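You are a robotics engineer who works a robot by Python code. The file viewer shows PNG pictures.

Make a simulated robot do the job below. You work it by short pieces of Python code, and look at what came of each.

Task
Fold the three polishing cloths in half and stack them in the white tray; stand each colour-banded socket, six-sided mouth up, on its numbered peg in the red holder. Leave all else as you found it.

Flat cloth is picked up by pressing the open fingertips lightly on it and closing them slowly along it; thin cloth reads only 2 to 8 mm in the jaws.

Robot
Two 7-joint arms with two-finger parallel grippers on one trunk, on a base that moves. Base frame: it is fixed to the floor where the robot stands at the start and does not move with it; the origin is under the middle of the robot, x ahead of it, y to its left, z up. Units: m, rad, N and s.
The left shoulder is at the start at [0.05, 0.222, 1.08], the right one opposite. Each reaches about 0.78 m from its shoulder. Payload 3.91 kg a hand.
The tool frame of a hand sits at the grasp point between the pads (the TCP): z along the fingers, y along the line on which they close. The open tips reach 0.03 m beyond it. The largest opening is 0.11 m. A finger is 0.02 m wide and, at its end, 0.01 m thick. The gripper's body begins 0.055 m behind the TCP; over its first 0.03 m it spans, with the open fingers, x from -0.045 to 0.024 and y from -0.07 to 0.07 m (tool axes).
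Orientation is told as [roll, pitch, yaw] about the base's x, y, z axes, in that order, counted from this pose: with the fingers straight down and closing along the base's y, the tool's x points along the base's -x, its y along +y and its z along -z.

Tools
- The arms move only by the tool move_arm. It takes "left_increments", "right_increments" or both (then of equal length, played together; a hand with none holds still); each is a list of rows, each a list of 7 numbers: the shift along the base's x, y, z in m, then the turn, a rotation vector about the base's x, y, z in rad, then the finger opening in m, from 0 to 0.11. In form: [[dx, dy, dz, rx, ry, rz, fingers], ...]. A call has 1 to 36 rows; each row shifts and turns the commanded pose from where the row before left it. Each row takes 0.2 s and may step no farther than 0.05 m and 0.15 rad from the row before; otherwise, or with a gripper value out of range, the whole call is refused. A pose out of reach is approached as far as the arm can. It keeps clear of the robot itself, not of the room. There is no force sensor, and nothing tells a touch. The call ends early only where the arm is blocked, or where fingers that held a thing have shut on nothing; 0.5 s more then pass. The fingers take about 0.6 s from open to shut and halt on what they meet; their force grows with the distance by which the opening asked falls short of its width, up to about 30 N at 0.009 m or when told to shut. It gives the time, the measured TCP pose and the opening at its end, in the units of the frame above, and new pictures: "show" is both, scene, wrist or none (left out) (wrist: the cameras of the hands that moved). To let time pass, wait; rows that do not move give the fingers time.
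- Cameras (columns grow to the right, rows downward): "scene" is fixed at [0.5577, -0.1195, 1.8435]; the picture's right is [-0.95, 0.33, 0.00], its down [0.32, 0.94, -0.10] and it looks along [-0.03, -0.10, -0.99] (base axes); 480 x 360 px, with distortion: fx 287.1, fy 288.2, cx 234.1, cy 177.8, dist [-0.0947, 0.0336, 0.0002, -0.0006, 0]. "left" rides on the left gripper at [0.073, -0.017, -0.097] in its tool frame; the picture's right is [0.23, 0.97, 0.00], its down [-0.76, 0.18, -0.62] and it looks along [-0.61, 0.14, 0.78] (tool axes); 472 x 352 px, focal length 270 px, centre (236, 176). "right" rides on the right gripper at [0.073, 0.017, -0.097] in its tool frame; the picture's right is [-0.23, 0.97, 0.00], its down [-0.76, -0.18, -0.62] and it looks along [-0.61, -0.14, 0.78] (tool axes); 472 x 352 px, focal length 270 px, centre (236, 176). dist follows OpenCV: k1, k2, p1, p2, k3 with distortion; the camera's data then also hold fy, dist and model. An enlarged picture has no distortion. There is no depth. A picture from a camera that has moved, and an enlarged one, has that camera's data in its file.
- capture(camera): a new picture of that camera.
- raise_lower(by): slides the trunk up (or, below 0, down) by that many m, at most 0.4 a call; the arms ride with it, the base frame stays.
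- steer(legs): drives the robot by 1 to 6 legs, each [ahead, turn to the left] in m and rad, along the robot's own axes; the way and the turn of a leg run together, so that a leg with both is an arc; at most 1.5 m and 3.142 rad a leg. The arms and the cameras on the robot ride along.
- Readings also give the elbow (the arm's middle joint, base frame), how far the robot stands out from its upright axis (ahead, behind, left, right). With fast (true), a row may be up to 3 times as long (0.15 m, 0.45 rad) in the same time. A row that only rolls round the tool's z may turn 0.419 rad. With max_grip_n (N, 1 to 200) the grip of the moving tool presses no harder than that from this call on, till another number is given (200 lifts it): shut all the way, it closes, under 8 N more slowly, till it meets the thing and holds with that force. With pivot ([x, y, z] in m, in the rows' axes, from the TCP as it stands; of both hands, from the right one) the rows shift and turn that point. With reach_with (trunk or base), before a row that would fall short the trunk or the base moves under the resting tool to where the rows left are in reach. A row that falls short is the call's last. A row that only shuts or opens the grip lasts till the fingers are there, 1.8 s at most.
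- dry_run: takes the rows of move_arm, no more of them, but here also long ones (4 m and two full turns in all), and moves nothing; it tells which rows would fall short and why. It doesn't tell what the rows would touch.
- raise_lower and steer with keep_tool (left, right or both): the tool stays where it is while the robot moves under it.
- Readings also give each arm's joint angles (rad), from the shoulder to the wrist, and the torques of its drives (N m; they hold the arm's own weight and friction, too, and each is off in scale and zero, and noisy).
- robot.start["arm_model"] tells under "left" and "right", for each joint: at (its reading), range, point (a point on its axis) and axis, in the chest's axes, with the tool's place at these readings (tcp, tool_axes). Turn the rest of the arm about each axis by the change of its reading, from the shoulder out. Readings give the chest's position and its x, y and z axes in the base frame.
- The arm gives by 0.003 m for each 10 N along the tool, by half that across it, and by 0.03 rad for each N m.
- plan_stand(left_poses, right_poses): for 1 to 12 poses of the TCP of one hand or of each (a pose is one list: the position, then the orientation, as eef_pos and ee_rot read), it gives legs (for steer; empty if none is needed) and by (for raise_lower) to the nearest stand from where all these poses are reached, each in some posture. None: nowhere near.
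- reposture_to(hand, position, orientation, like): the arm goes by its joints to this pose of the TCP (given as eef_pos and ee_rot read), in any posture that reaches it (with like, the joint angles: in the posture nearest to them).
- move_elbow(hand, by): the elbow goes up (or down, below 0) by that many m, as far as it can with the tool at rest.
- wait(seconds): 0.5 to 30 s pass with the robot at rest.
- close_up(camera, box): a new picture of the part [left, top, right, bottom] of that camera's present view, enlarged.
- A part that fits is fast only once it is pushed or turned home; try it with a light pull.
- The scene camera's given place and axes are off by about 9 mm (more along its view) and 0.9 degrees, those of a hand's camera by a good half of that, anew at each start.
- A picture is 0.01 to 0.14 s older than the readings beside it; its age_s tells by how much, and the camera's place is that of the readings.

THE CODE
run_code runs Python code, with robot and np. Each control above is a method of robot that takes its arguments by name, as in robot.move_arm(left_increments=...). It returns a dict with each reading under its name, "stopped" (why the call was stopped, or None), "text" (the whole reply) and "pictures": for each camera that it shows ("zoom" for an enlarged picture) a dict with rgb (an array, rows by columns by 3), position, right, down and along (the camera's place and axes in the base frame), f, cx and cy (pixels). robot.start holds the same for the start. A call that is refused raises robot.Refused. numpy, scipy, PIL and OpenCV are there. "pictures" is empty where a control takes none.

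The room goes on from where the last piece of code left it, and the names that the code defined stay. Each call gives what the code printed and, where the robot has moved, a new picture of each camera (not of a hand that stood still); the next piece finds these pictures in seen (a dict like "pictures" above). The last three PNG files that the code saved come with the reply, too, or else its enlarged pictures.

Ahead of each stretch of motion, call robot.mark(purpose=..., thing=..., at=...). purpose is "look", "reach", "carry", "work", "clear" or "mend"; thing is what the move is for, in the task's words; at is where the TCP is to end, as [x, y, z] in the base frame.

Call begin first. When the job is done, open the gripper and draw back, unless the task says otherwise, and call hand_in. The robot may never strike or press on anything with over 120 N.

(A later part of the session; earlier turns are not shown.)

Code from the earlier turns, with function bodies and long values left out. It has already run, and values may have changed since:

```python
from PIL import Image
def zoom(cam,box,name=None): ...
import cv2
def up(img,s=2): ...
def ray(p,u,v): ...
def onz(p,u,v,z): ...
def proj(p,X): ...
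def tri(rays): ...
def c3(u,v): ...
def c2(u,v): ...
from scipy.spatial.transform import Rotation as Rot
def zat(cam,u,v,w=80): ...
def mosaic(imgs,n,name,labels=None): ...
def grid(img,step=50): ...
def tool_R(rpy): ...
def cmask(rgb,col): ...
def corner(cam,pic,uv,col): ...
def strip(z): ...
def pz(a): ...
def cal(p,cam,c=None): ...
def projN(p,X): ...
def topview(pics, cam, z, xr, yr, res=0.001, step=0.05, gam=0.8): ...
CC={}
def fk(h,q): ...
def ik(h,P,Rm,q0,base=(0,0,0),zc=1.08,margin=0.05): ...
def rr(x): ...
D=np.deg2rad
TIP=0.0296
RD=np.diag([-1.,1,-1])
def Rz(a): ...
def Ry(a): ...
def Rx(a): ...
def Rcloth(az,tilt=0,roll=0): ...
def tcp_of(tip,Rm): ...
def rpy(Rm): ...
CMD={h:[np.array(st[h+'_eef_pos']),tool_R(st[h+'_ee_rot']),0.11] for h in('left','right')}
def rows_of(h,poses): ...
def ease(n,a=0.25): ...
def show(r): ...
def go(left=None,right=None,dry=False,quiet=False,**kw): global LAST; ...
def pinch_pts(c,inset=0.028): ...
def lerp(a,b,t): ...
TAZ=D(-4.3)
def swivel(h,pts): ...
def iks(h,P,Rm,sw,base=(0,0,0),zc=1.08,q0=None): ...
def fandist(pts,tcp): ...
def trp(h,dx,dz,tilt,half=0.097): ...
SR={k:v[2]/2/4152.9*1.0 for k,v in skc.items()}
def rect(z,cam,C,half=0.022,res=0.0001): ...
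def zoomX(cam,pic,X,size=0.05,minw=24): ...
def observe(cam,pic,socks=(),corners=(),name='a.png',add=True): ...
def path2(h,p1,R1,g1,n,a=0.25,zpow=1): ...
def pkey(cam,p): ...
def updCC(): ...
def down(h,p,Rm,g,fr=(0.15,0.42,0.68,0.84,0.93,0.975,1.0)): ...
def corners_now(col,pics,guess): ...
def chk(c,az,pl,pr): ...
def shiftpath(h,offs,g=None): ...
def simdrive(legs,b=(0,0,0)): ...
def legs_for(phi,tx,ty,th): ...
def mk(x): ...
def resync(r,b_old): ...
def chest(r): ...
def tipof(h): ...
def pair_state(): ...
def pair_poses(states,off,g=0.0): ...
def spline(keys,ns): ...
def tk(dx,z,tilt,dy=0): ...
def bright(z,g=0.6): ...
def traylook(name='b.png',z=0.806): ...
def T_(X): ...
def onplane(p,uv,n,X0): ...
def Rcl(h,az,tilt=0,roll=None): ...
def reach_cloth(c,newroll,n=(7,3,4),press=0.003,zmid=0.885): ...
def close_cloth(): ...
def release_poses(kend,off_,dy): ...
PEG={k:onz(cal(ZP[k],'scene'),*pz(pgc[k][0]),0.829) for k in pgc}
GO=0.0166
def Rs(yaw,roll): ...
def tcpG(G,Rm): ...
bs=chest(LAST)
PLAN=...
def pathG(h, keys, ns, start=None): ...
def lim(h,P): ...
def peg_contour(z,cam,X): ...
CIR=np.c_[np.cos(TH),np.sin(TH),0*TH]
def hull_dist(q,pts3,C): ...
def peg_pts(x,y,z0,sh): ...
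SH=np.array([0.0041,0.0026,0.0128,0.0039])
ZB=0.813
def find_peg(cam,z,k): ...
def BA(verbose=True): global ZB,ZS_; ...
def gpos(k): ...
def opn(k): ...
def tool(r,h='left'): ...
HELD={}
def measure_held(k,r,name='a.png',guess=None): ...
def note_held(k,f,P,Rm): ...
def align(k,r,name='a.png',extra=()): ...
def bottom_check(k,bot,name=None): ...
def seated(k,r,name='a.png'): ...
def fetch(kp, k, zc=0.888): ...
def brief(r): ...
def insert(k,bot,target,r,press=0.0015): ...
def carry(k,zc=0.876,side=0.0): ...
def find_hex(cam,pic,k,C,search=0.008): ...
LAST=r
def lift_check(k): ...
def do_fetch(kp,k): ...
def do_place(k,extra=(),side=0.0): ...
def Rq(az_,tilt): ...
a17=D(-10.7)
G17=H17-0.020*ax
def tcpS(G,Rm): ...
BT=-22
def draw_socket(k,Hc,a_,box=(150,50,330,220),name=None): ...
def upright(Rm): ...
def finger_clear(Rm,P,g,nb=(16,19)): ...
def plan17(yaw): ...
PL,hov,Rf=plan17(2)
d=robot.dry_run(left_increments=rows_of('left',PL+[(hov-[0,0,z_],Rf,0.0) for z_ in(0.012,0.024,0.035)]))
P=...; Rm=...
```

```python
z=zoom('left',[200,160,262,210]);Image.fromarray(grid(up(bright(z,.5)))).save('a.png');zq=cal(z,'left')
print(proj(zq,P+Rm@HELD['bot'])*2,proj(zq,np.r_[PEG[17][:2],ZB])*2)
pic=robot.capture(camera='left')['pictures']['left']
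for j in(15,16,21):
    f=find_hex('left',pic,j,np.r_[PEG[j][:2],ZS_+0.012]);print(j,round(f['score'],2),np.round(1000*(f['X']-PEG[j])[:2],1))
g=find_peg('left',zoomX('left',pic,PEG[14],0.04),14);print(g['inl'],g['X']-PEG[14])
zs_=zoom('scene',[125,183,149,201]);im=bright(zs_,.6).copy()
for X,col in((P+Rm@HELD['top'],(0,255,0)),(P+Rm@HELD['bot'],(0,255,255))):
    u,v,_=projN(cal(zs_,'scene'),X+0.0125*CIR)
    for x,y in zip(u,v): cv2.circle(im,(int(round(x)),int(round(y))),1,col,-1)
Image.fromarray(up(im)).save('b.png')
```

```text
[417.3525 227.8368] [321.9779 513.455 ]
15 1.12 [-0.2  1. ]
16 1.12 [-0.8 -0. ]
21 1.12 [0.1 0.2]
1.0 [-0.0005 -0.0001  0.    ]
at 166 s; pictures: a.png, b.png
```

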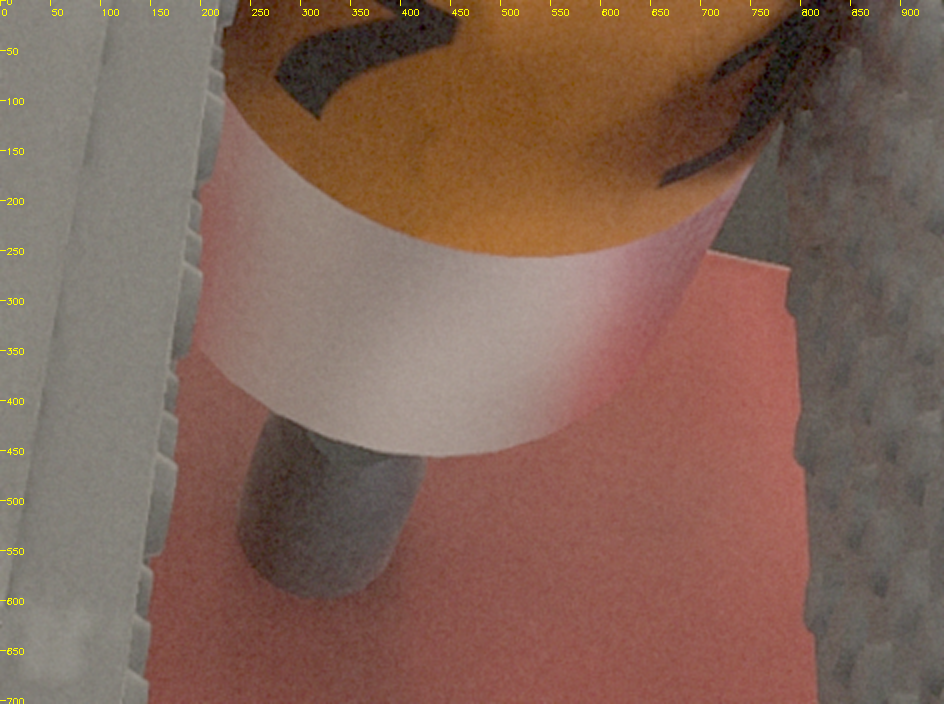

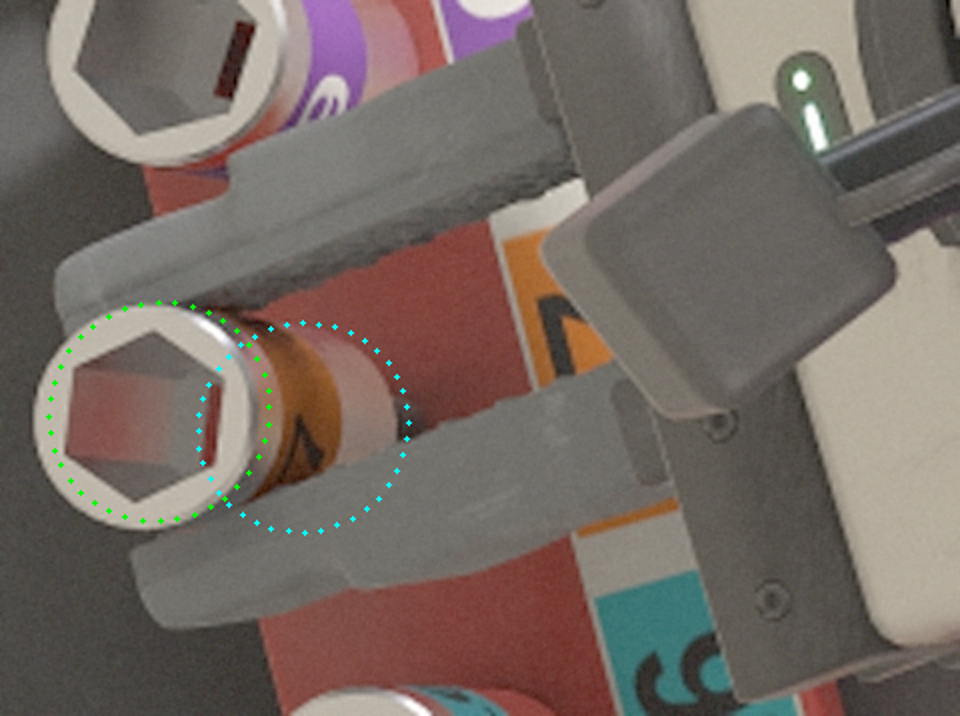

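```python
P,Rm=tool(LAST);HELD['top']=HELD['top']+Rm.T@np.array([0.0011,0.0002,0]);HELD['bot']=HELD['top']-0.048*HELD['axis']
tgt17=PEG[17]+[-0.0004,0,0];bot=P+Rm@HELD['bot'];dxy=np.r_[(tgt17-bot)[:2],0];p0,Rc_,_=CMD['left'];a=bot[2]-(0.8117+0.0128+0.002)
r=go([(p0+dxy*t-[0,0,a*s_],Rc_,0.0) for t,s_ in((0.6,0.35),(1,0.8),(1,1))],quiet=True);brief(r)
P,Rm=tool(r);bot=P+Rm@HELD['bot'];dxy=np.r_[(tgt17-bot)[:2],0];print(bot,dxy,r['left_joint angles'])
if np.linalg.norm(dxy)<0.0015 and not r['stopped']:
    p0,Rc_,_=CMD['left'];a=bot[2]-0.8117+0.001
    r=go([(p0+dxy-[0,0,a*s_],Rc_,0.0) for s_ in(0.2,0.45,0.75,1)],quiet=True);brief(r)
    P,Rm=tool(r);print('bottom',P+Rm@HELD['bot'],r['left_joint angles'])
    f,P,Rm,pic=measure_held(17,r,guess=P+Rm@HELD['top'])
    draw_socket(17,P+Rm@HELD['top'],Rm@HELD['axis'],box=(170,90,310,230),name='a.png')
    zoom('scene',[125,183,149,201],'b.png')
```

```text
t 167.0 pos [0.8448, -0.2645, 0.8628] err [ 0.9  0.3 -0.5] rot [ 0.004  0.004 -0.004] grip 0.0231 tau [13.18, -1.78, 7.65] stopped None
[ 0.8658 -0.2637  0.8258] [-0.0004  0.      0.    ] [1.754, 0.51, -2.328, 1.794, -2.861, 1.255, 2.189]
t 168.2 pos [0.8445, -0.2646, 0.849] err [1.  0.2 0.7] rot [ 0.003 -0.    -0.002] grip 0.0231 tau [12.0, -1.18, 6.21] stopped None
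bottom [ 0.8656 -0.2637  0.8121] [1.759, 0.461, -2.396, 1.77, -2.862, 1.243, 2.267]
held 17 score 1.12 af 17.0 top in tool [18.3 -1.5 15.5] off nominal [ 0.1 -0.1  0. ]
at 168 s; pictures: scene, left, a.png, b.png
```

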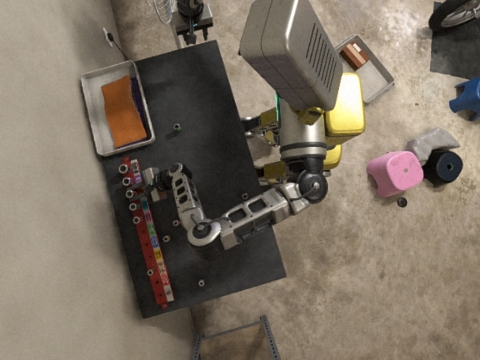

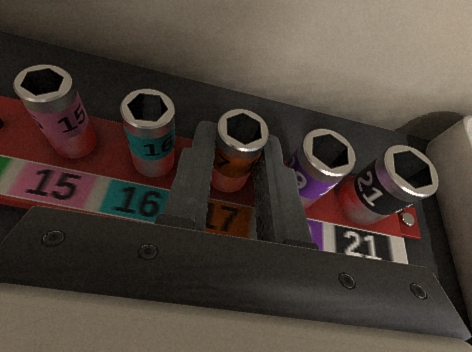

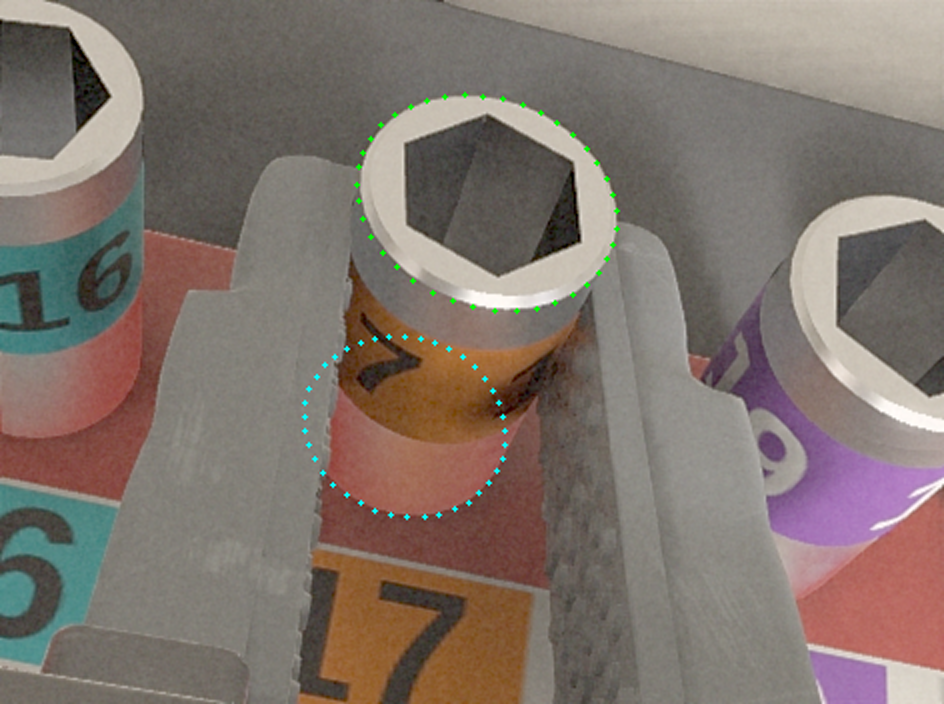

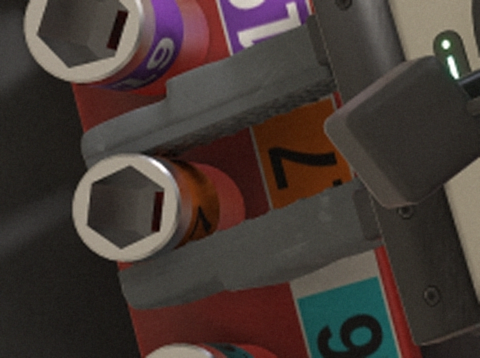

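```python
GD=0.024
p0,R0_,_=CMD['left'];k=14;R1=Rs(0,0);tp=tcpG(gpos(k),R1);tip0=tipof('left');tip1=tp+TIP*R1[:,2]
def Rmix(tilt,yaw): return Rz(TAZ+D(2))@Ry(-D(tilt))@Rz(D(180+yaw))@RD
def kt(tip,Rm,g): return (tcp_of(tip,Rm),Rm,g)
st0=(p0+[0,0,0.0006],R0_,0.030)
keys_=[(p0-0.018*R0_[:,2]+[0,0,0.003],R0_,0.030),kt(tip0-0.042*R0_[:,2]+[0,0,0.012],Rmix(63,0),0.031),kt([0.75,-0.33,0.885],Rmix(28,-42),0.034),kt(np.r_[tip1[:2]+[0.012,0.011],0.868],Rmix(2,-88),opn(k)),kt(np.r_[tip1[:2],0.848],R1,opn(k)),(tp,R1,opn(k))]
PL=pathG('left',keys_,[2,2,8,8,2,3],start=st0);PL=[st0]+PL+[(tp,R1,0.0)];print(lim('left',PL))
d=robot.dry_run(left_increments=rows_of('left',PL));print(d['text'])
if 'every row' in d['text'] and lim('left',PL)[1]<0.15:
    robot.mark(purpose='clear',thing='socket 17',at=[float(a) for a in PL[4][0]])
    r=go(PL[:1],quiet=True);brief(r)
    if r['left_gripper_width']>0.0275:
        robot.mark(purpose='reach',thing='socket 14',at=[float(a) for a in tp])
        r=go(PL[1:],quiet=True);brief(r);print(r['left_joint angles'])
        f,P,Rm,pic=measure_held(k,r,guess=CC['s%d'%k]);note_held(k,f,P,Rm);HELD['z0']=P[2]
        mosaic([f['im'],bright(zoom('left',[160,70,320,220]))],2,'c.png');zoom('scene',[110,150,230,300],'b.png')
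```

```text
(np.float64(0.0186), np.float64(0.147), 27)
every row is in reach
t 168.8 pos [0.8434, -0.2645, 0.8481] err [-0.1  0.3 -0.8] rot [ 0.002 -0.    -0.002] grip 0.0303 tau [13.59, -1.16, 6.32] stopped None
t 174.6 pos [0.6354, -0.4348, 0.8399] err [ 0.  -0.6 -0.4] rot [-0.004 -0.002  0.003] grip 0.0197 tau [12.95, -0.7, 7.7] stopped None
[1.738, 0.094, -1.955, 1.482, -1.363, 1.222, -0.021]
held 14 score 1.01 af 14.0 top in tool [-0.3 -0.6 -7.8] off nominal [ 0.7 -0.2  0. ]
at 175 s; pictures: scene, left, c.png, b.png
```

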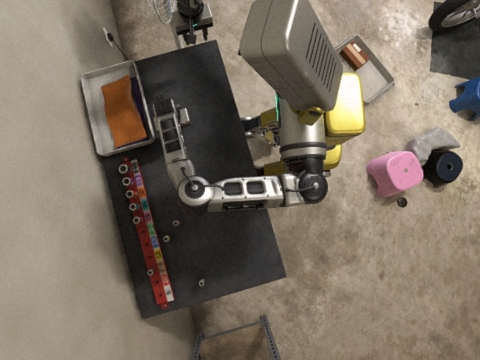

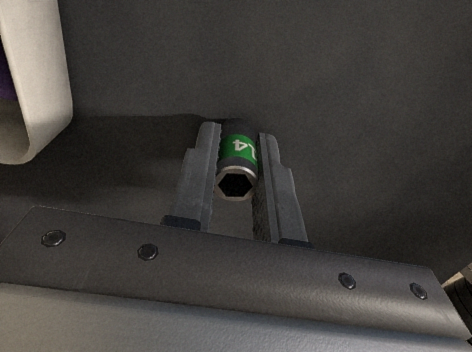

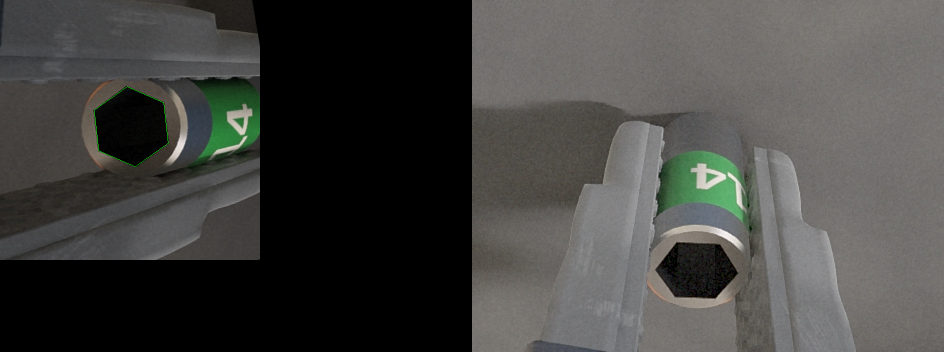

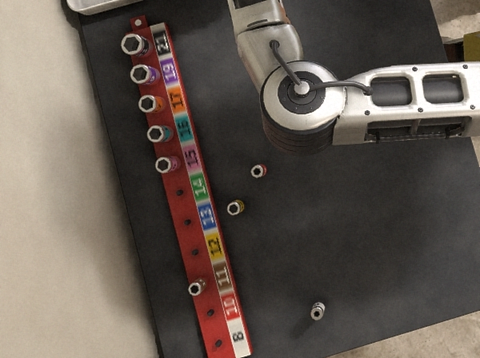

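```python
ONPEG={11,15,16,21,19,17};LOOSE={12,13,10,8}
def clearance(PL,k,held=True):
    obs=[(PEG[j][:2],SR[j],0.8605) for j in ONPEG]+[(CC['s%d'%j][:2],SR[j],0.8485) for j in LOOSE if j!=k]
    worst=(9,None)
    prev=CMD['left']
    for i,(p,Rm,g) in enumerate(PL):
        g=max(g,2*SR[k]-0.002) if held else g
        pts=[[x,sy*(g/2+t),zz] for sy in(-1,1) for zz in np.arange(-0.055,0.0297,0.006).tolist()+[0.0296] for t in(0,0.0105 if zz>0.008 else 0.015) for x in(-.01,0,.01)]
        pts+=[[x,y,-0.055] for x in np.linspace(-.025,.025,5) for y in np.linspace(-.065,.065,11)]+[[-.045,y,-.055] for y in(-.02,0,.02)]+[[0.085,y,-0.089] for y in(-.03,-.017,0)]
        W=p+np.array(pts)@Rm.T
        if held: W=np.vstack([W,p+Rm@HELD['bot']+[0,0,0.0015]+SR[k]*CIR])
        for c,r_,zt in obs:
            dd=np.hypot(np.maximum(np.linalg.norm(W[:,:2]-c,axis=1)-r_,0),np.maximum(W[:,2]-zt,0)).min()
            if dd<worst[0]:worst=(round(dd,4),i,np.round(c,2))
        L=(W-np.r_[PEG[21][:2],0])@Rz(TAZ);m=(L[:,0]>-0.05)&(L[:,0]<0.025)&(L[:,1]>-0.06)&(L[:,1]<0.52)
        if m.any() and W[m,2].min()-0.8125<worst[0]: worst=(round(W[m,2].min()-0.8125,4),i,'holder')
    return worst
def low_path(k,wps,ns):
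    ro,y1,y2=PLAN[k];p0=CMD['left'][0];keys_=[]
    for x,y,lift,t in wps:
        Rm=Rs(y1+(y2-y1)*t,ro);b=Rm@HELD['bot'];keys_.append((np.array([x-b[0],y-b[1],HELD['z0']+lift]),Rm,0.0))
    return pathG('left',keys_,ns)
def low_place(k,wps,ns,extra=(),bias=(0,-0.0004,0)):
    PL=low_path(k,wps+[(*(PEG[k]+bias)[:2],0.04,1)],ns);c=clearance(PL,k);print(lim('left',PL),'clear',c)
    d=robot.dry_run(left_increments=rows_of('left',PL))
    if 'every row' not in d['text'] or c[0]<0.006: print(d['text']);return False
    robot.mark(purpose='carry',thing='socket %d'%k,at=[float(a) for a in np.r_[PL[-1][0][:2],HELD['z0']+0.012]])
    r=go(PL,quiet=True);brief(r)
    if r['stopped'] or abs(r['left_gripper_width']-2*SR[k])>0.004: return False
    bot,res=align(k,r,'a.png',extra);P,Rm=tool(r)
    if np.linalg.norm(bot-(P+Rm@HELD['bot']))>0.0007: print('socket seems shifted');return False
    good={j:g for j,g in res.items() if g['inl']>0.72 and np.linalg.norm(g['X']-PEG[j])<0.002}
    target=PEG[k]+(np.mean([g['X']-PEG[j] for j,g in good.items()],0) if good else bias)
    if np.linalg.norm((target-bot)[:2])>0.003: print('offset too large');return False
    p0,Rm,_=CMD['left'];dxy=np.r_[(target-bot)[:2],0];dz=P[2]-(HELD['z0']+0.012)+0.0015;a=dz-0.0015-SH[2]-0.003
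    r=go([(p0+dxy*t-[0,0,z],Rm,0.0) for z,t in zip([a*0.45,a,a+0.005,a+0.011,dz],[0.85,1,1,1,1])],quiet=True);brief(r)
    _,f=seated(k,r,'b.png');lift=tool(r)[0][2]-HELD['z0'];slip=np.linalg.norm(tool(r)[1].T@(f['X']-tool(r)[0])-HELD['top'])
    print('lift %.4f slip %.4f'%(lift,slip));ok=lift<0.0137 and slip<0.0012 and f['score']>0.6
    if ok: ONPEG.add(k);LOOSE.discard(k)
    return ok
ok=low_place(14,[(0.638,-0.429,0.011,0),(0.715,-0.30,0.016,0),(0.79,-0.175,0.024,0),(0.835,-0.134,0.038,1)],[2,6,6,3,3]);print(ok)
```

```text
(np.float64(0.0315), np.float64(0.0), 20) clear (np.float64(0.0182), 17, array([ 0.87, -0.17]))
t 179.0 pos [0.8753, -0.127, 0.8798] err [-0.3 -0.1 -0.1] rot [ 0.003 -0.002  0.002] grip 0.0197 tau [15.33, -1.89, 6.61] stopped None
held 14 score 0.93 af 14.4 top in tool [-0.3 -0.5 -7.8] off nominal [-0.1 -0.   0. ]
peg 14 inl 0.66 off map [-0.4 -0.6  0. ]
bottom [ 0.8758 -0.1265  0.8381] to seen peg [ -0.1  -0.1 -19.7] to map peg [  0.3   0.4 -19.7]
t 180.3 pos [0.8758, -0.1273, 0.8519] err [-0.1 -0.4  1.4] rot [ 0.002 -0.002  0.003] grip 0.0197 tau [13.36, -2.13, 6.15] stopped None
held 14 score 0.98 af 14.0 top in tool [-0.3 -0.6 -7.8] off nominal [-0. -0.  0.]
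bottom over base mm -2.2 top vs peg [ 0.3 -1.1]
lift 0.0120 slip 0.0001
True
at 180 s; pictures: scene, left, a.png, b.png
```

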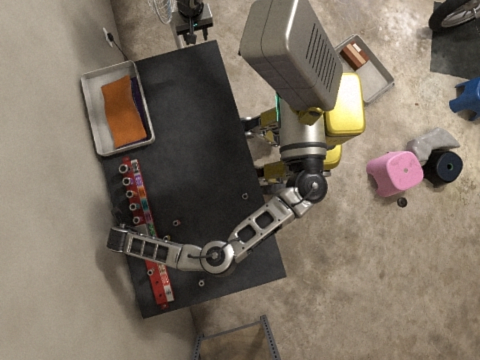

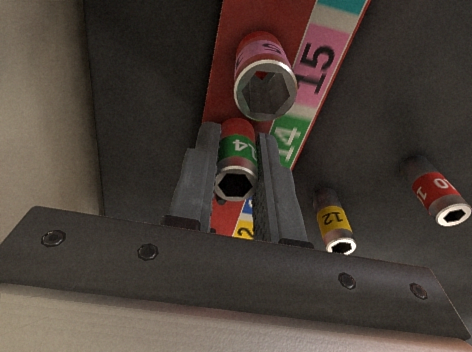

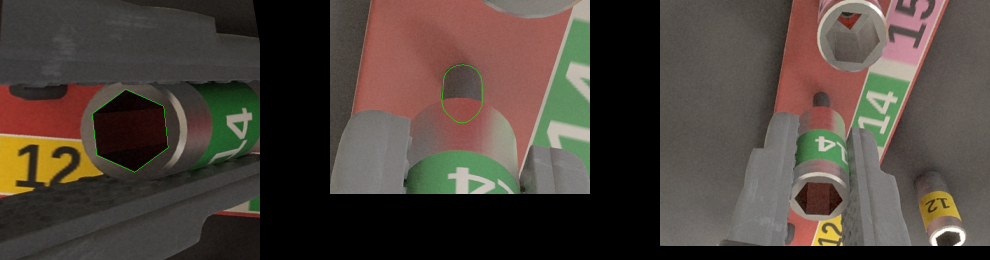

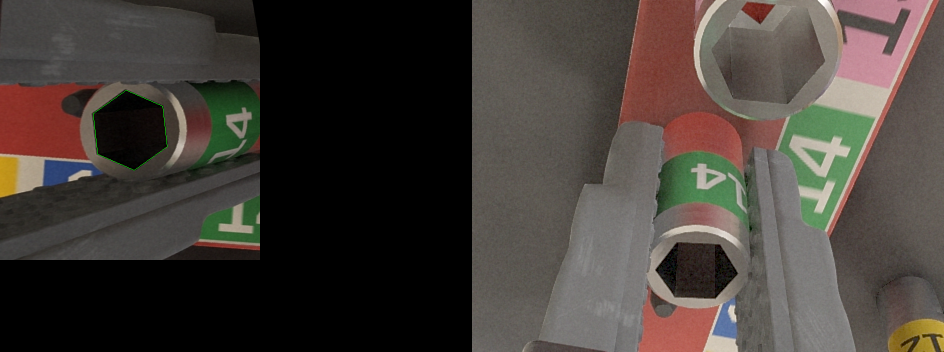

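```python
def opn(k): return round(2*SR[k]+0.013,4)
def fetch(kp,k,zc=0.886):
    p0,R0_,_=CMD['left'];ro,y1,_=PLAN[k];R1=Rs(y1,ro);G0=p0+GO*R0_[:,2];G1=gpos(k)
    rv=Rot.from_matrix(R1@R0_.T).as_rotvec();dist=np.linalg.norm((G1-G0)[:2]);g0=round(2*SR[kp]+0.012,4);g1=opn(k)
    if abs(g1-g0)<0.003:g1=g0
    def at(t,z,g):
        Rm=Rot.from_rotvec(rv*t).as_matrix()@R0_;return (tcpG(np.r_[lerp(G0,G1,t)[:2],z],Rm),Rm,g)
    t1=min(0.25,0.012/dist);t2=1-min(0.25,0.012/dist)
    n=max(2,int(np.ceil(dist*(t2-t1)/0.033)),int(np.ceil(np.linalg.norm(rv)/0.095)))
    st0=(p0,R0_,g0)
    PL=[st0]+pathG('left',[at(0,G0[2]+0.042,g0),at(t1,zc+0.005,g0),at((t1+t2)/2,zc+0.007,(g0+g1)/2),at(t2,zc-0.006,g1),at(1,G1[2]+0.04,g1),at(1,G1[2],g1)],[3,1,(n+1)//2,(n+1)//2,2,3],start=st0)
    return PL+[(PL[-1][0],PL[-1][1],0.0)]
_do_fetch=do_fetch
print(clearance(fetch(14,12)[:-4],12,held=False))
ok=do_fetch(14,12);print(ok)
if ok:
    ok=low_place(12,[(0.8006,-0.076,0.02,0),(0.828,-0.056,0.037,1)],[3,2,4],extra=(13,));print(ok)
```

```text
(np.float64(0.0058), 0, array([ 0.88, -0.13]))
(np.float64(0.0193), np.float64(0.0), 15)
t 184.5 pos [0.8006, -0.077, 0.8396] err [ 0.1 -0.6 -0.7] rot [ 0.002 -0.003  0.003] grip 0.0177 tau [11.26, -2.76, 7.98] stopped None
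held 12 score 0.99 af 12.0 top in tool [-0.3 -0.8 -8.1] off nominal [ 0.9 -0.4  0. ]
True
(np.float64(0.0219), np.float64(0.0), 9) clear (np.float64(0.0242), 4, 'holder')
t 186.8 pos [0.8821, -0.0351, 0.8797] err [-0.3 -0.2  0.1] rot [ 0.002 -0.002  0.003] grip 0.0177 tau [14.0, -2.16, 6.23] stopped None
held 12 score 0.93 af 12.0 top in tool [-0.2 -0.6 -8.1] off nominal [-0.1 -0.1  0. ]
peg 12 inl 0.72 off map [-0.2 -0.6  0. ]
peg 13 inl 1.00 off map [-0.2 -0.5  0. ]
bottom [ 0.8827 -0.035   0.8383] to seen peg [  0.1   0.1 -19.9] to map peg [  0.3   0.7 -19.9]
t 188.1 pos [0.8822, -0.0348, 0.8516] err [-0.3 -0.   1.6] rot [ 0.002 -0.003  0.003] grip 0.0177 tau [11.73, -2.37, 5.64] stopped None
held 12 score 0.97 af 12.0 top in tool [-0.3 -0.4 -8.1] off nominal [-0.3 -0.1  0. ]
bottom over base mm -2.2 top vs peg [-0.4 -0.3]
lift 0.0120 slip 0.0004
True
at 188 s; pictures: scene, left, c.png, a.png, b.png
```

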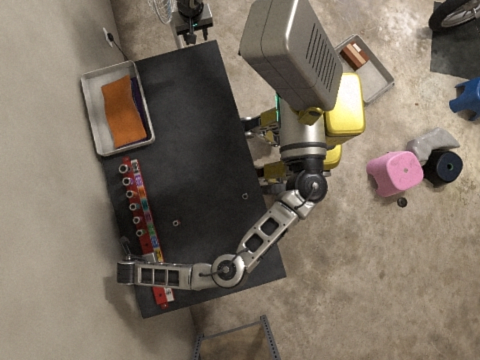

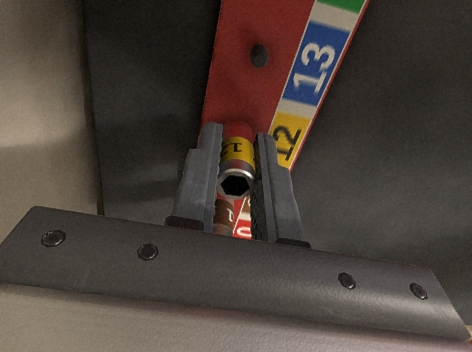

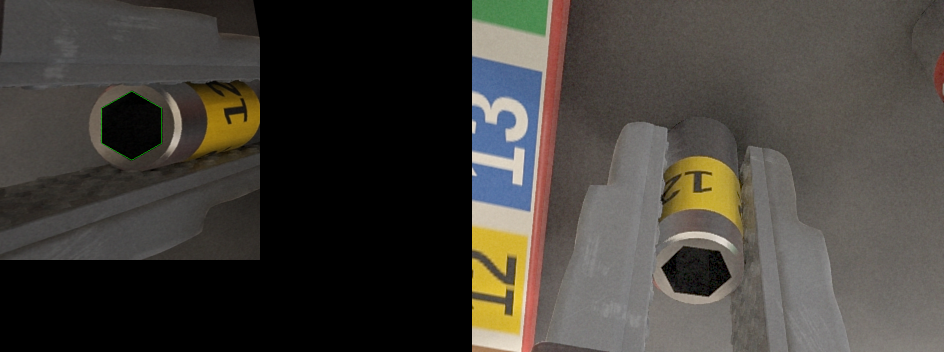

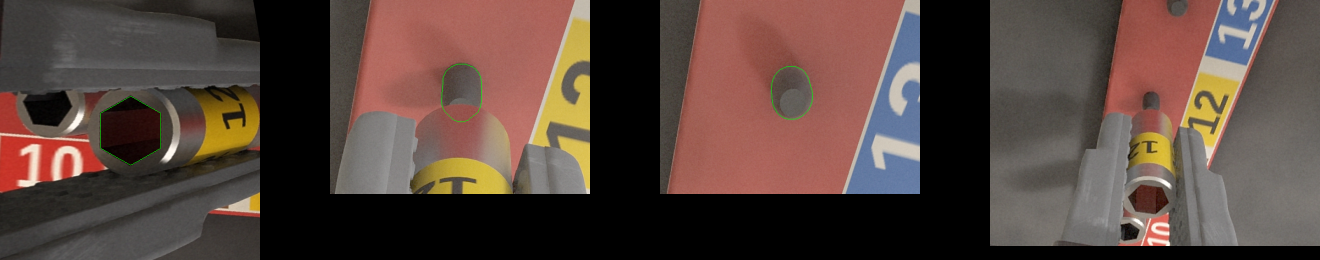

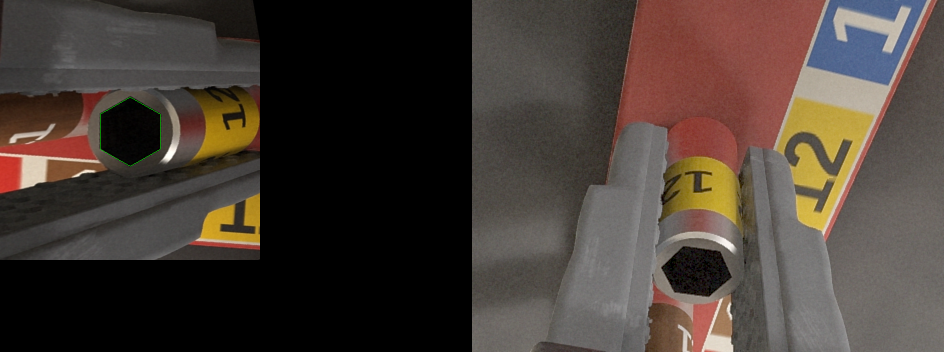

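```python
PLAN[10]=(-12,-20,-20);PLAN[8]=(-15,-27,-27)
c=clearance(fetch(12,10)[3:-4],10,held=False);print(c)
ok=c[0]>0.004 and do_fetch(12,10);print(ok)
if ok:
    ok=low_place(10,[(0.752,-0.111,0.011,0),(0.795,-0.01,0.02,0),(0.84,0.052,0.038,1)],[2,5,4,4]);print(ok)
```

```text
(np.float64(0.0059), 0, array([ 0.88, -0.03]))
(np.float64(0.0256), np.float64(0.065), 17)
t 192.6 pos [0.7486, -0.1186, 0.8396] err [-0.5 -0.3 -0.3] rot [-0.001  0.002  0.001] grip 0.0173 tau [10.98, -2.62, 7.69] stopped None
held 10 score 1.06 af 10.0 top in tool [-5.1 -0.1 -7.2] off nominal [-0.3 -0.4  0. ]
True
(np.float64(0.0277), np.float64(0.0), 15) clear (np.float64(0.0186), 12, array([0.89, 0.01]))
t 196.0 pos [0.8883, 0.0533, 0.8795] err [ 0.  -0.6 -0.1] rot [-0.     0.003  0.001] grip 0.0173 tau [12.48, -3.17, 6.43] stopped None
held 10 score 1.10 af 10.0 top in tool [-5.3 -0.3 -7.1] off nominal [0.2 0.1 0. ]
peg 10 inl 0.87 off map [-0.  -0.8  0. ]
bottom [0.89   0.0566 0.8381] to seen peg [ -0.2   0.1 -19.7] to map peg [ -0.1   0.8 -19.7]
t 197.3 pos [0.8885, 0.0538, 0.8515] err [ 0.4 -0.2  1.3] rot [-0.001  0.002  0.002] grip 0.0173 tau [10.8, -2.74, 5.45] stopped None
held 10 score 1.08 af 10.0 top in tool [-5.3 -0.3 -7.1] off nominal [0.2 0.1 0. ]
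bottom over base mm -2.3 top vs peg [ 0.4 -0.4]
lift 0.0119 slip 0.0003
True
at 197 s; pictures: scene, left, c.png, a.png, b.png
```

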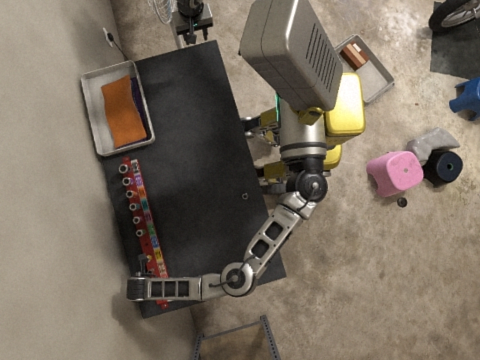

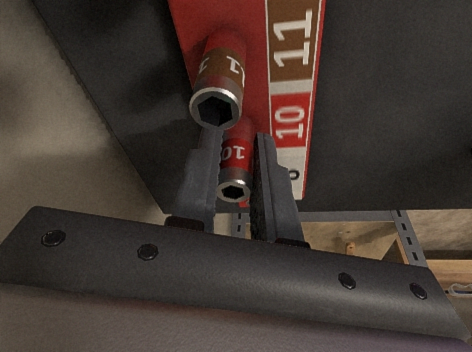

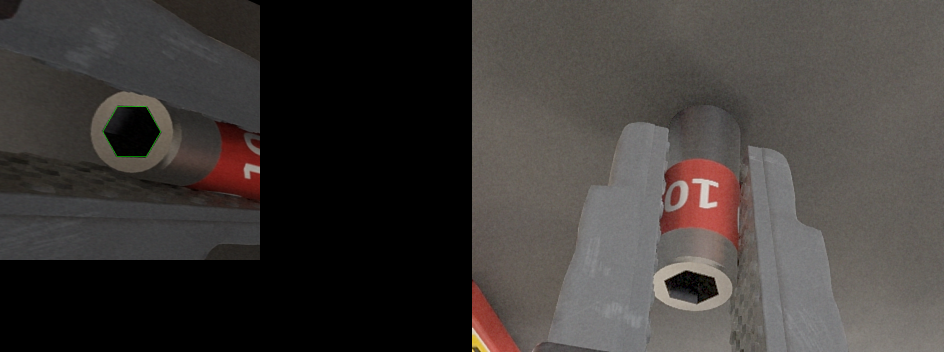

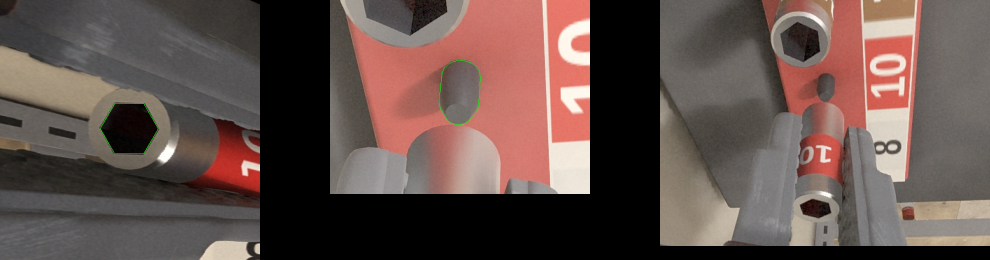

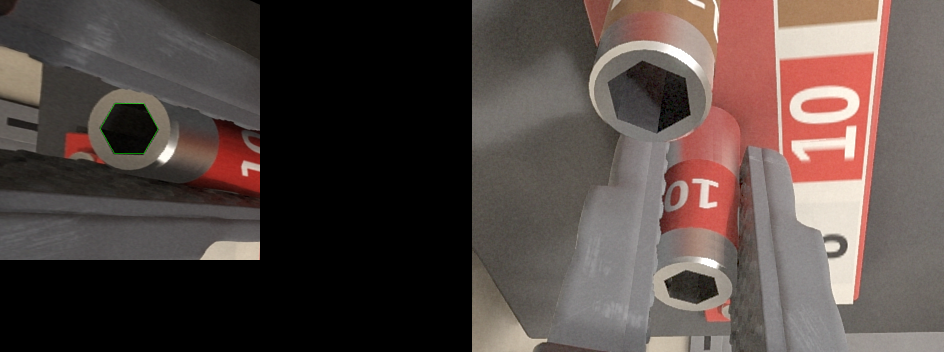

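```python
c=clearance(fetch(10,8)[3:-4],8,held=False);print(c)
ok=c[0]>0.004 and do_fetch(10,8);print(ok)
if ok:
    ok=low_place(8,[(0.742,0.108,0.012,0),(0.80,0.108,0.024,0),(0.845,0.106,0.038,1)],[2,3,2,4]);print(ok)
```

```text
(np.float64(0.0066), 0, array([0.89, 0.06]))
(np.float64(0.0264), np.float64(0.021), 17)
t 201.8 pos [0.735, 0.1047, 0.8395] err [ 0.1  0.4 -0.2] rot [-0.001 -0.002 -0.002] grip 0.0173 tau [5.94, -3.71, 8.4] stopped None
held 8 score 1.02 af 8.4 top in tool [-5.5 -0.2 -7. ] off nominal [-0.1 -0.4  0. ]
True
(np.float64(0.025), np.float64(0.0), 11) clear (np.float64(0.0189), 8, array([0.89, 0.06]))
t 204.3 pos [0.8918, 0.0989, 0.8795] err [ 0.3 -1.1 -0. ] rot [-0.001 -0.002 -0.004] grip 0.0177 tau [12.42, -2.31, 6.05] stopped None
held 8 score 1.13 af 8.0 top in tool [-5.3 -0.2 -7.1] off nominal [-0.  -0.1  0. ]
peg 8 inl 0.96 off map [-0.3 -1.   0. ]
bottom [0.8937 0.1016 0.8382] to seen peg [ -0.6   0.7 -19.8] to map peg [ -0.3   1.7 -19.8]
t 205.6 pos [0.8914, 0.1005, 0.8514] err [ 0.5 -0.2  1.4] rot [-0.001 -0.003 -0.002] grip 0.0177 tau [10.68, -2.24, 5.66] stopped None
held 8 score 1.11 af 8.0 top in tool [-5.3 -0.2 -7.1] off nominal [-0.  -0.1  0. ]
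bottom over base mm -2.3 top vs peg [-0.1 -0.1]
lift 0.0119 slip 0.0002
True
at 206 s; pictures: scene, left, c.png, a.png, b.png
```

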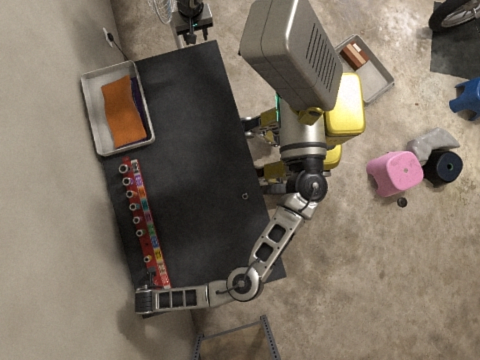

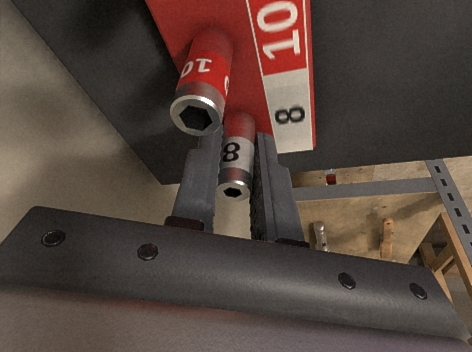

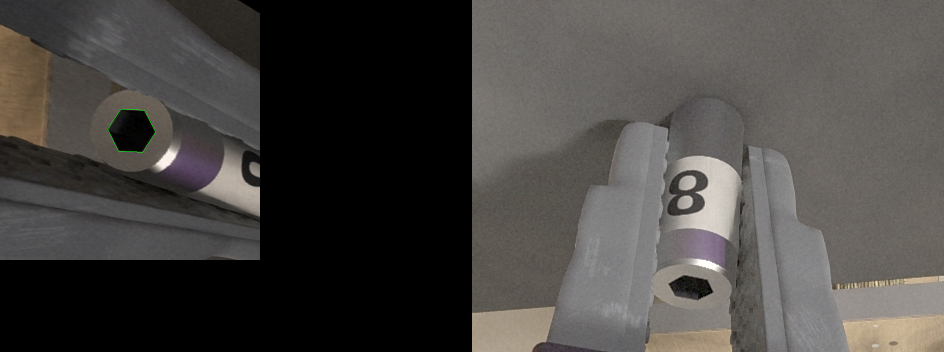

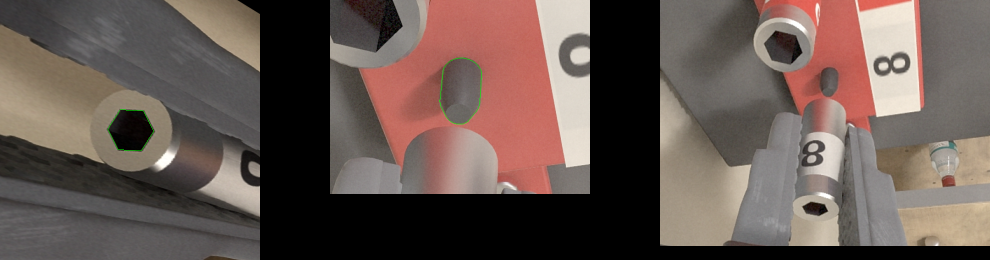

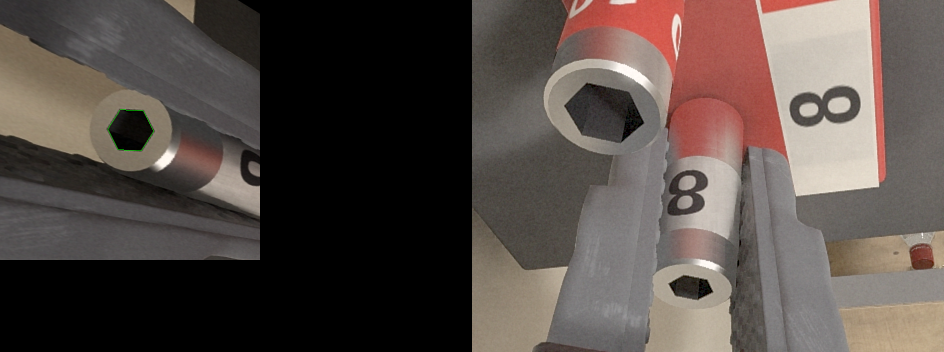

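```python
wp13=[(0.498,-0.118,0.011,0.0),(0.64,-0.105,0.016,0.35),(0.78,-0.078,0.022,0.85),(0.835,-0.077,0.038,1)];ns13=[2,6,6,3,3]
for pl_ in((-24,60,-5),(-22,65,0),(-26,55,-5)):
    PLAN[13]=pl_;PLf=fetch(8,13)
    d=robot.dry_run(left_increments=rows_of('left',PLf));print(pl_,lim('left',PLf),d['text'],clearance(PLf[3:-4],13,held=False))
    q,e,pts,_=iks('left',PLf[-1][0],PLf[-1][1],0,bs);print(np.round(q,2),e)
    R2=Rs(pl_[2],pl_[0]);q,e,pts,_=iks('left',tcpG(np.r_[PEG[13][:2],0.836],R2),R2,0,bs);print(np.round(q,2),e)
```

```text
(-24, 60, -5) (np.float64(0.0286), np.float64(0.097), 29) every row is in reach (np.float64(0.0063), 0, array([0.89, 0.1 ]))
[ 1.33  1.11 -1.61  2.42 -1.48  1.7   1.03] 3.9899076194191056e-13
[ 1.46  0.65 -1.55  1.02 -1.99  1.69 -1.06] 1.258114473215257e-09
(-22, 65, 0) (np.float64(0.0286), np.float64(0.102), 29) every row is in reach (np.float64(0.0063), 0, array([0.89, 0.1 ]))
[ 1.31  1.16 -1.59  2.44 -1.49  1.67  1.09] 7.62601030092251e-15
[ 1.46  0.64 -1.55  0.97 -1.94  1.69 -1.02] 3.189705994745083e-10
(-26, 55, -5) (np.float64(0.0326), np.float64(0.104), 27) every row is in reach (np.float64(0.0063), 0, array([0.89, 0.1 ]))
[ 1.34  1.07 -1.63  2.4  -1.47  1.74  0.98] 3.43046701203154e-10
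[ 1.45  0.64 -1.55  1.02 -2.02  1.7  -1.05] 2.685645158300345e-10
at 206 s; pictures: scene
```

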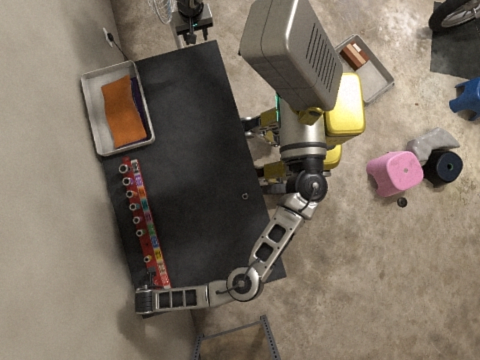

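```python
PLAN[13]=(-24,58,-5)
ok=do_fetch(8,13);print(ok)
if ok:
    ok=low_place(13,wp13,ns13);print(ok)
```

```text
(np.float64(0.0326), np.float64(0.108), 27)
t 212.1 pos [0.4989, -0.1223, 0.8383] err [-0.   0.2 -0.6] rot [ 0.  0. -0.] grip 0.0184 tau [7.26, -2.16, 5.19] stopped None
held 13 score 1.06 af 13.0 top in tool [-11.1  -1.1  -5.4] off nominal [-0.4  1.8  0. ]
True
(np.float64(0.0293), np.float64(0.101), 20) clear (np.float64(0.021), 17, array([ 0.88, -0.13]))
t 216.5 pos [0.8776, -0.0881, 0.8782] err [ 0.4  0.1 -0.1] rot [-0.002 -0.003 -0.002] grip 0.0187 tau [14.8, -2.13, 6.15] stopped None
held 13 score 1.10 af 13.0 top in tool [-11.5  -0.2  -5.2] off nominal [-0.8  0.5  0. ]
peg 13 inl 0.22 off map [-2.2 -8.6  0. ]
bottom [ 0.8793 -0.08    0.8381] to seen peg [ -2.   -8.7 -19.7] to map peg [  0.2  -0.2 -19.7]
socket seems shifted
False
at 216 s; pictures: scene, left, c.png, a.png
```

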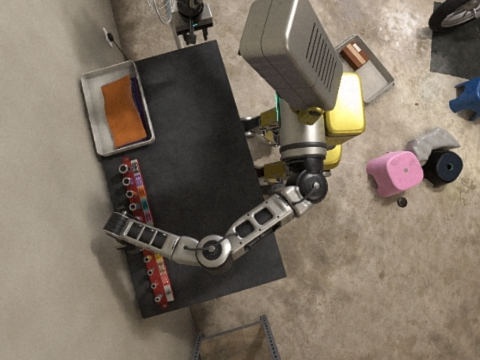

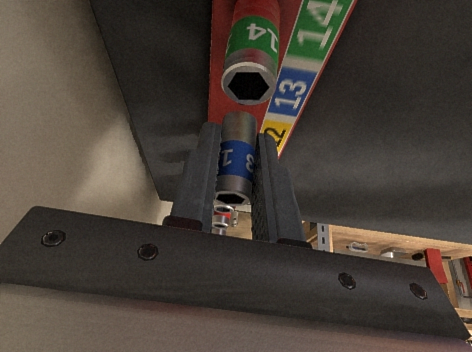

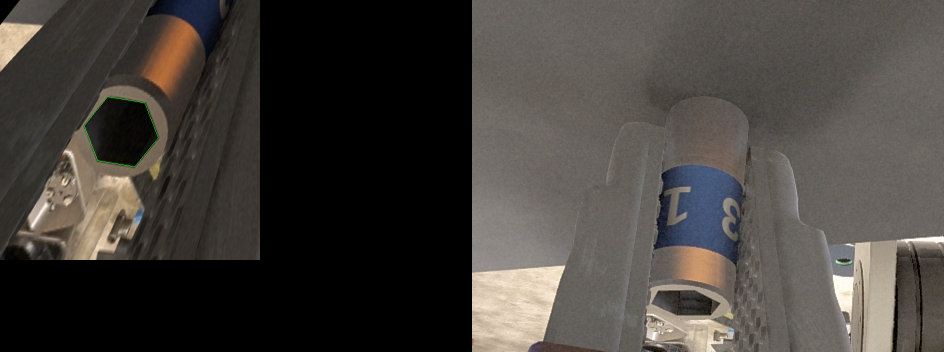

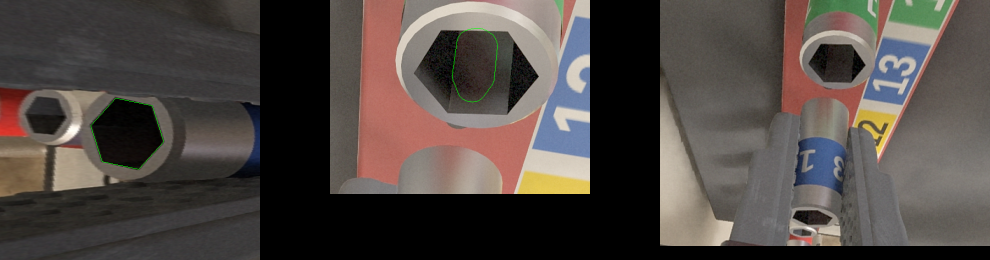

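```python
P,Rm=tool(LAST);bot=P+Rm@HELD['bot'];bot[2]=0.7997+(P[2]-HELD['z0']);print(bot,PEG[13])
z=zoom('left',[208,92,268,137]);q=cal(z,'left');im=bright(z,.5).copy()
def dots(im,q,X,col):
    u,v,_=projN(q,X)
    for x,y in zip(u,v): cv2.circle(im,(int(round(x)),int(round(y))),1,col,-1)
dots(im,q,bot+[0,0,0.0008]+SR[13]*CIR,(0,255,0));dots(im,q,np.r_[PEG[13][:2],ZB+SH[2]]+SH[1]*CIR[::3],(255,255,0))
Image.fromarray(grid(up(im))).save('a.png')
pic=robot.capture(camera='left')['pictures']['left']
f=find_hex('left',pic,14,np.r_[PEG[14][:2],ZS_+0.012]);print(f['score'],f['X']-PEG[14])
z2=zoom('left',[205,135,270,215]);im=bright(z2,.5).copy();top=bot+[0,0,0.048];dots(im,cal(z2,'left'),top-[0,0,0.0008]+SR[13]*CIR,(0,255,0));Image.fromarray(up(im)).save('b.png')
```

```text
[ 0.8801 -0.0806  0.8396] [ 0.8796 -0.0802  0.8184]
0.9916144 [ 0.0004 -0.0003  0.0413]
at 216 s; pictures: a.png, b.png
```

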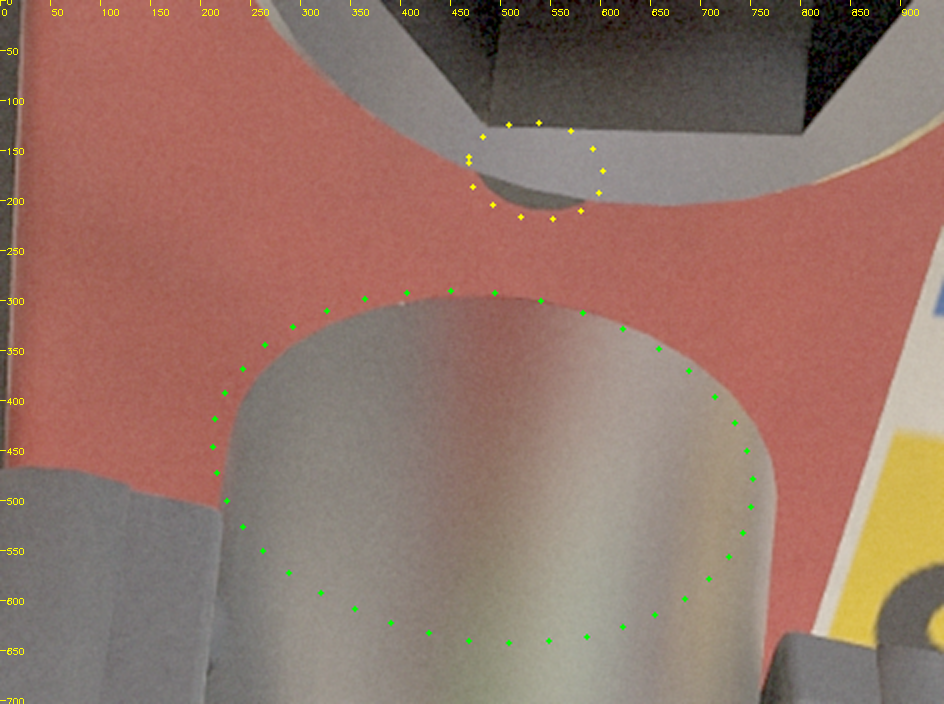

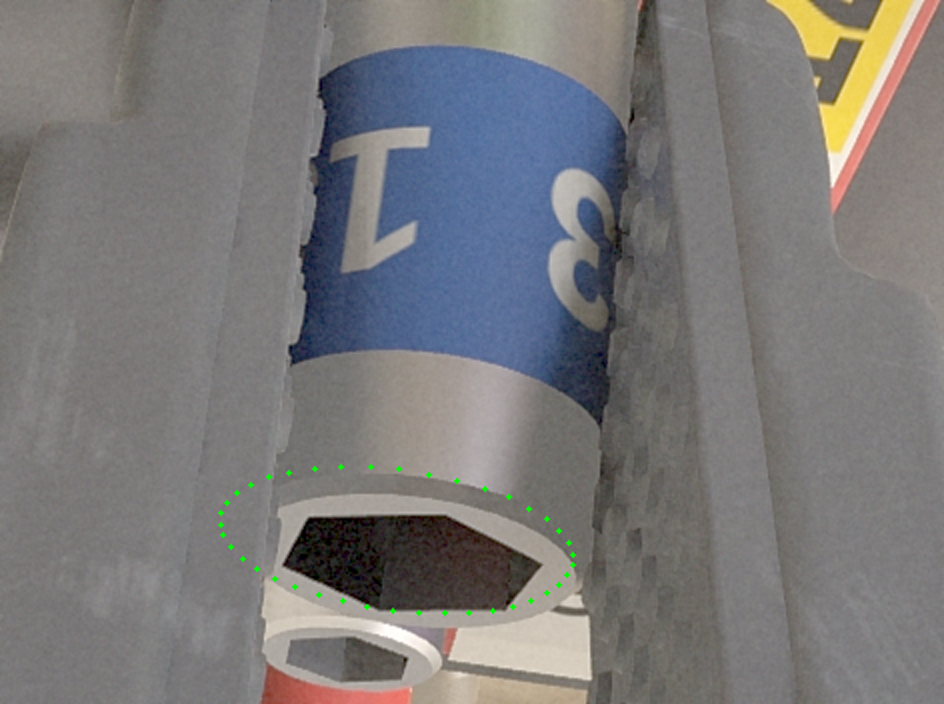

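```python
p0,Rm,_=CMD['left'];dxy=np.array([0.0002,-0.0004,0]);dz=P[2]-(HELD['z0']+0.012)+0.0015;a=dz-0.0015-SH[2]-0.003
r=go([(p0+dxy*t-[0,0,z],Rm,0.0) for z,t in zip([a*0.45,a,a+0.005,a+0.011,dz],[0.85,1,1,1,1])],quiet=True);brief(r)
print('lift',tool(r)[0][2]-HELD['z0']);seated(13,r,'b.png');
```

```text
t 217.7 pos [0.8774, -0.0887, 0.8502] err [-0.  -0.1  1.3] rot [ 0.001 -0.005 -0.001] grip 0.0187 tau [12.94, -2.25, 5.53] stopped None
lift 0.01189999999999991
held 13 score 1.12 af 13.0 top in tool [-11.5  -0.3  -5.2] off nominal [-0.7  0.5  0. ]
bottom over base mm -2.3 top vs peg [-0.5 -0.4]
at 218 s; pictures: scene, left, b.png
```

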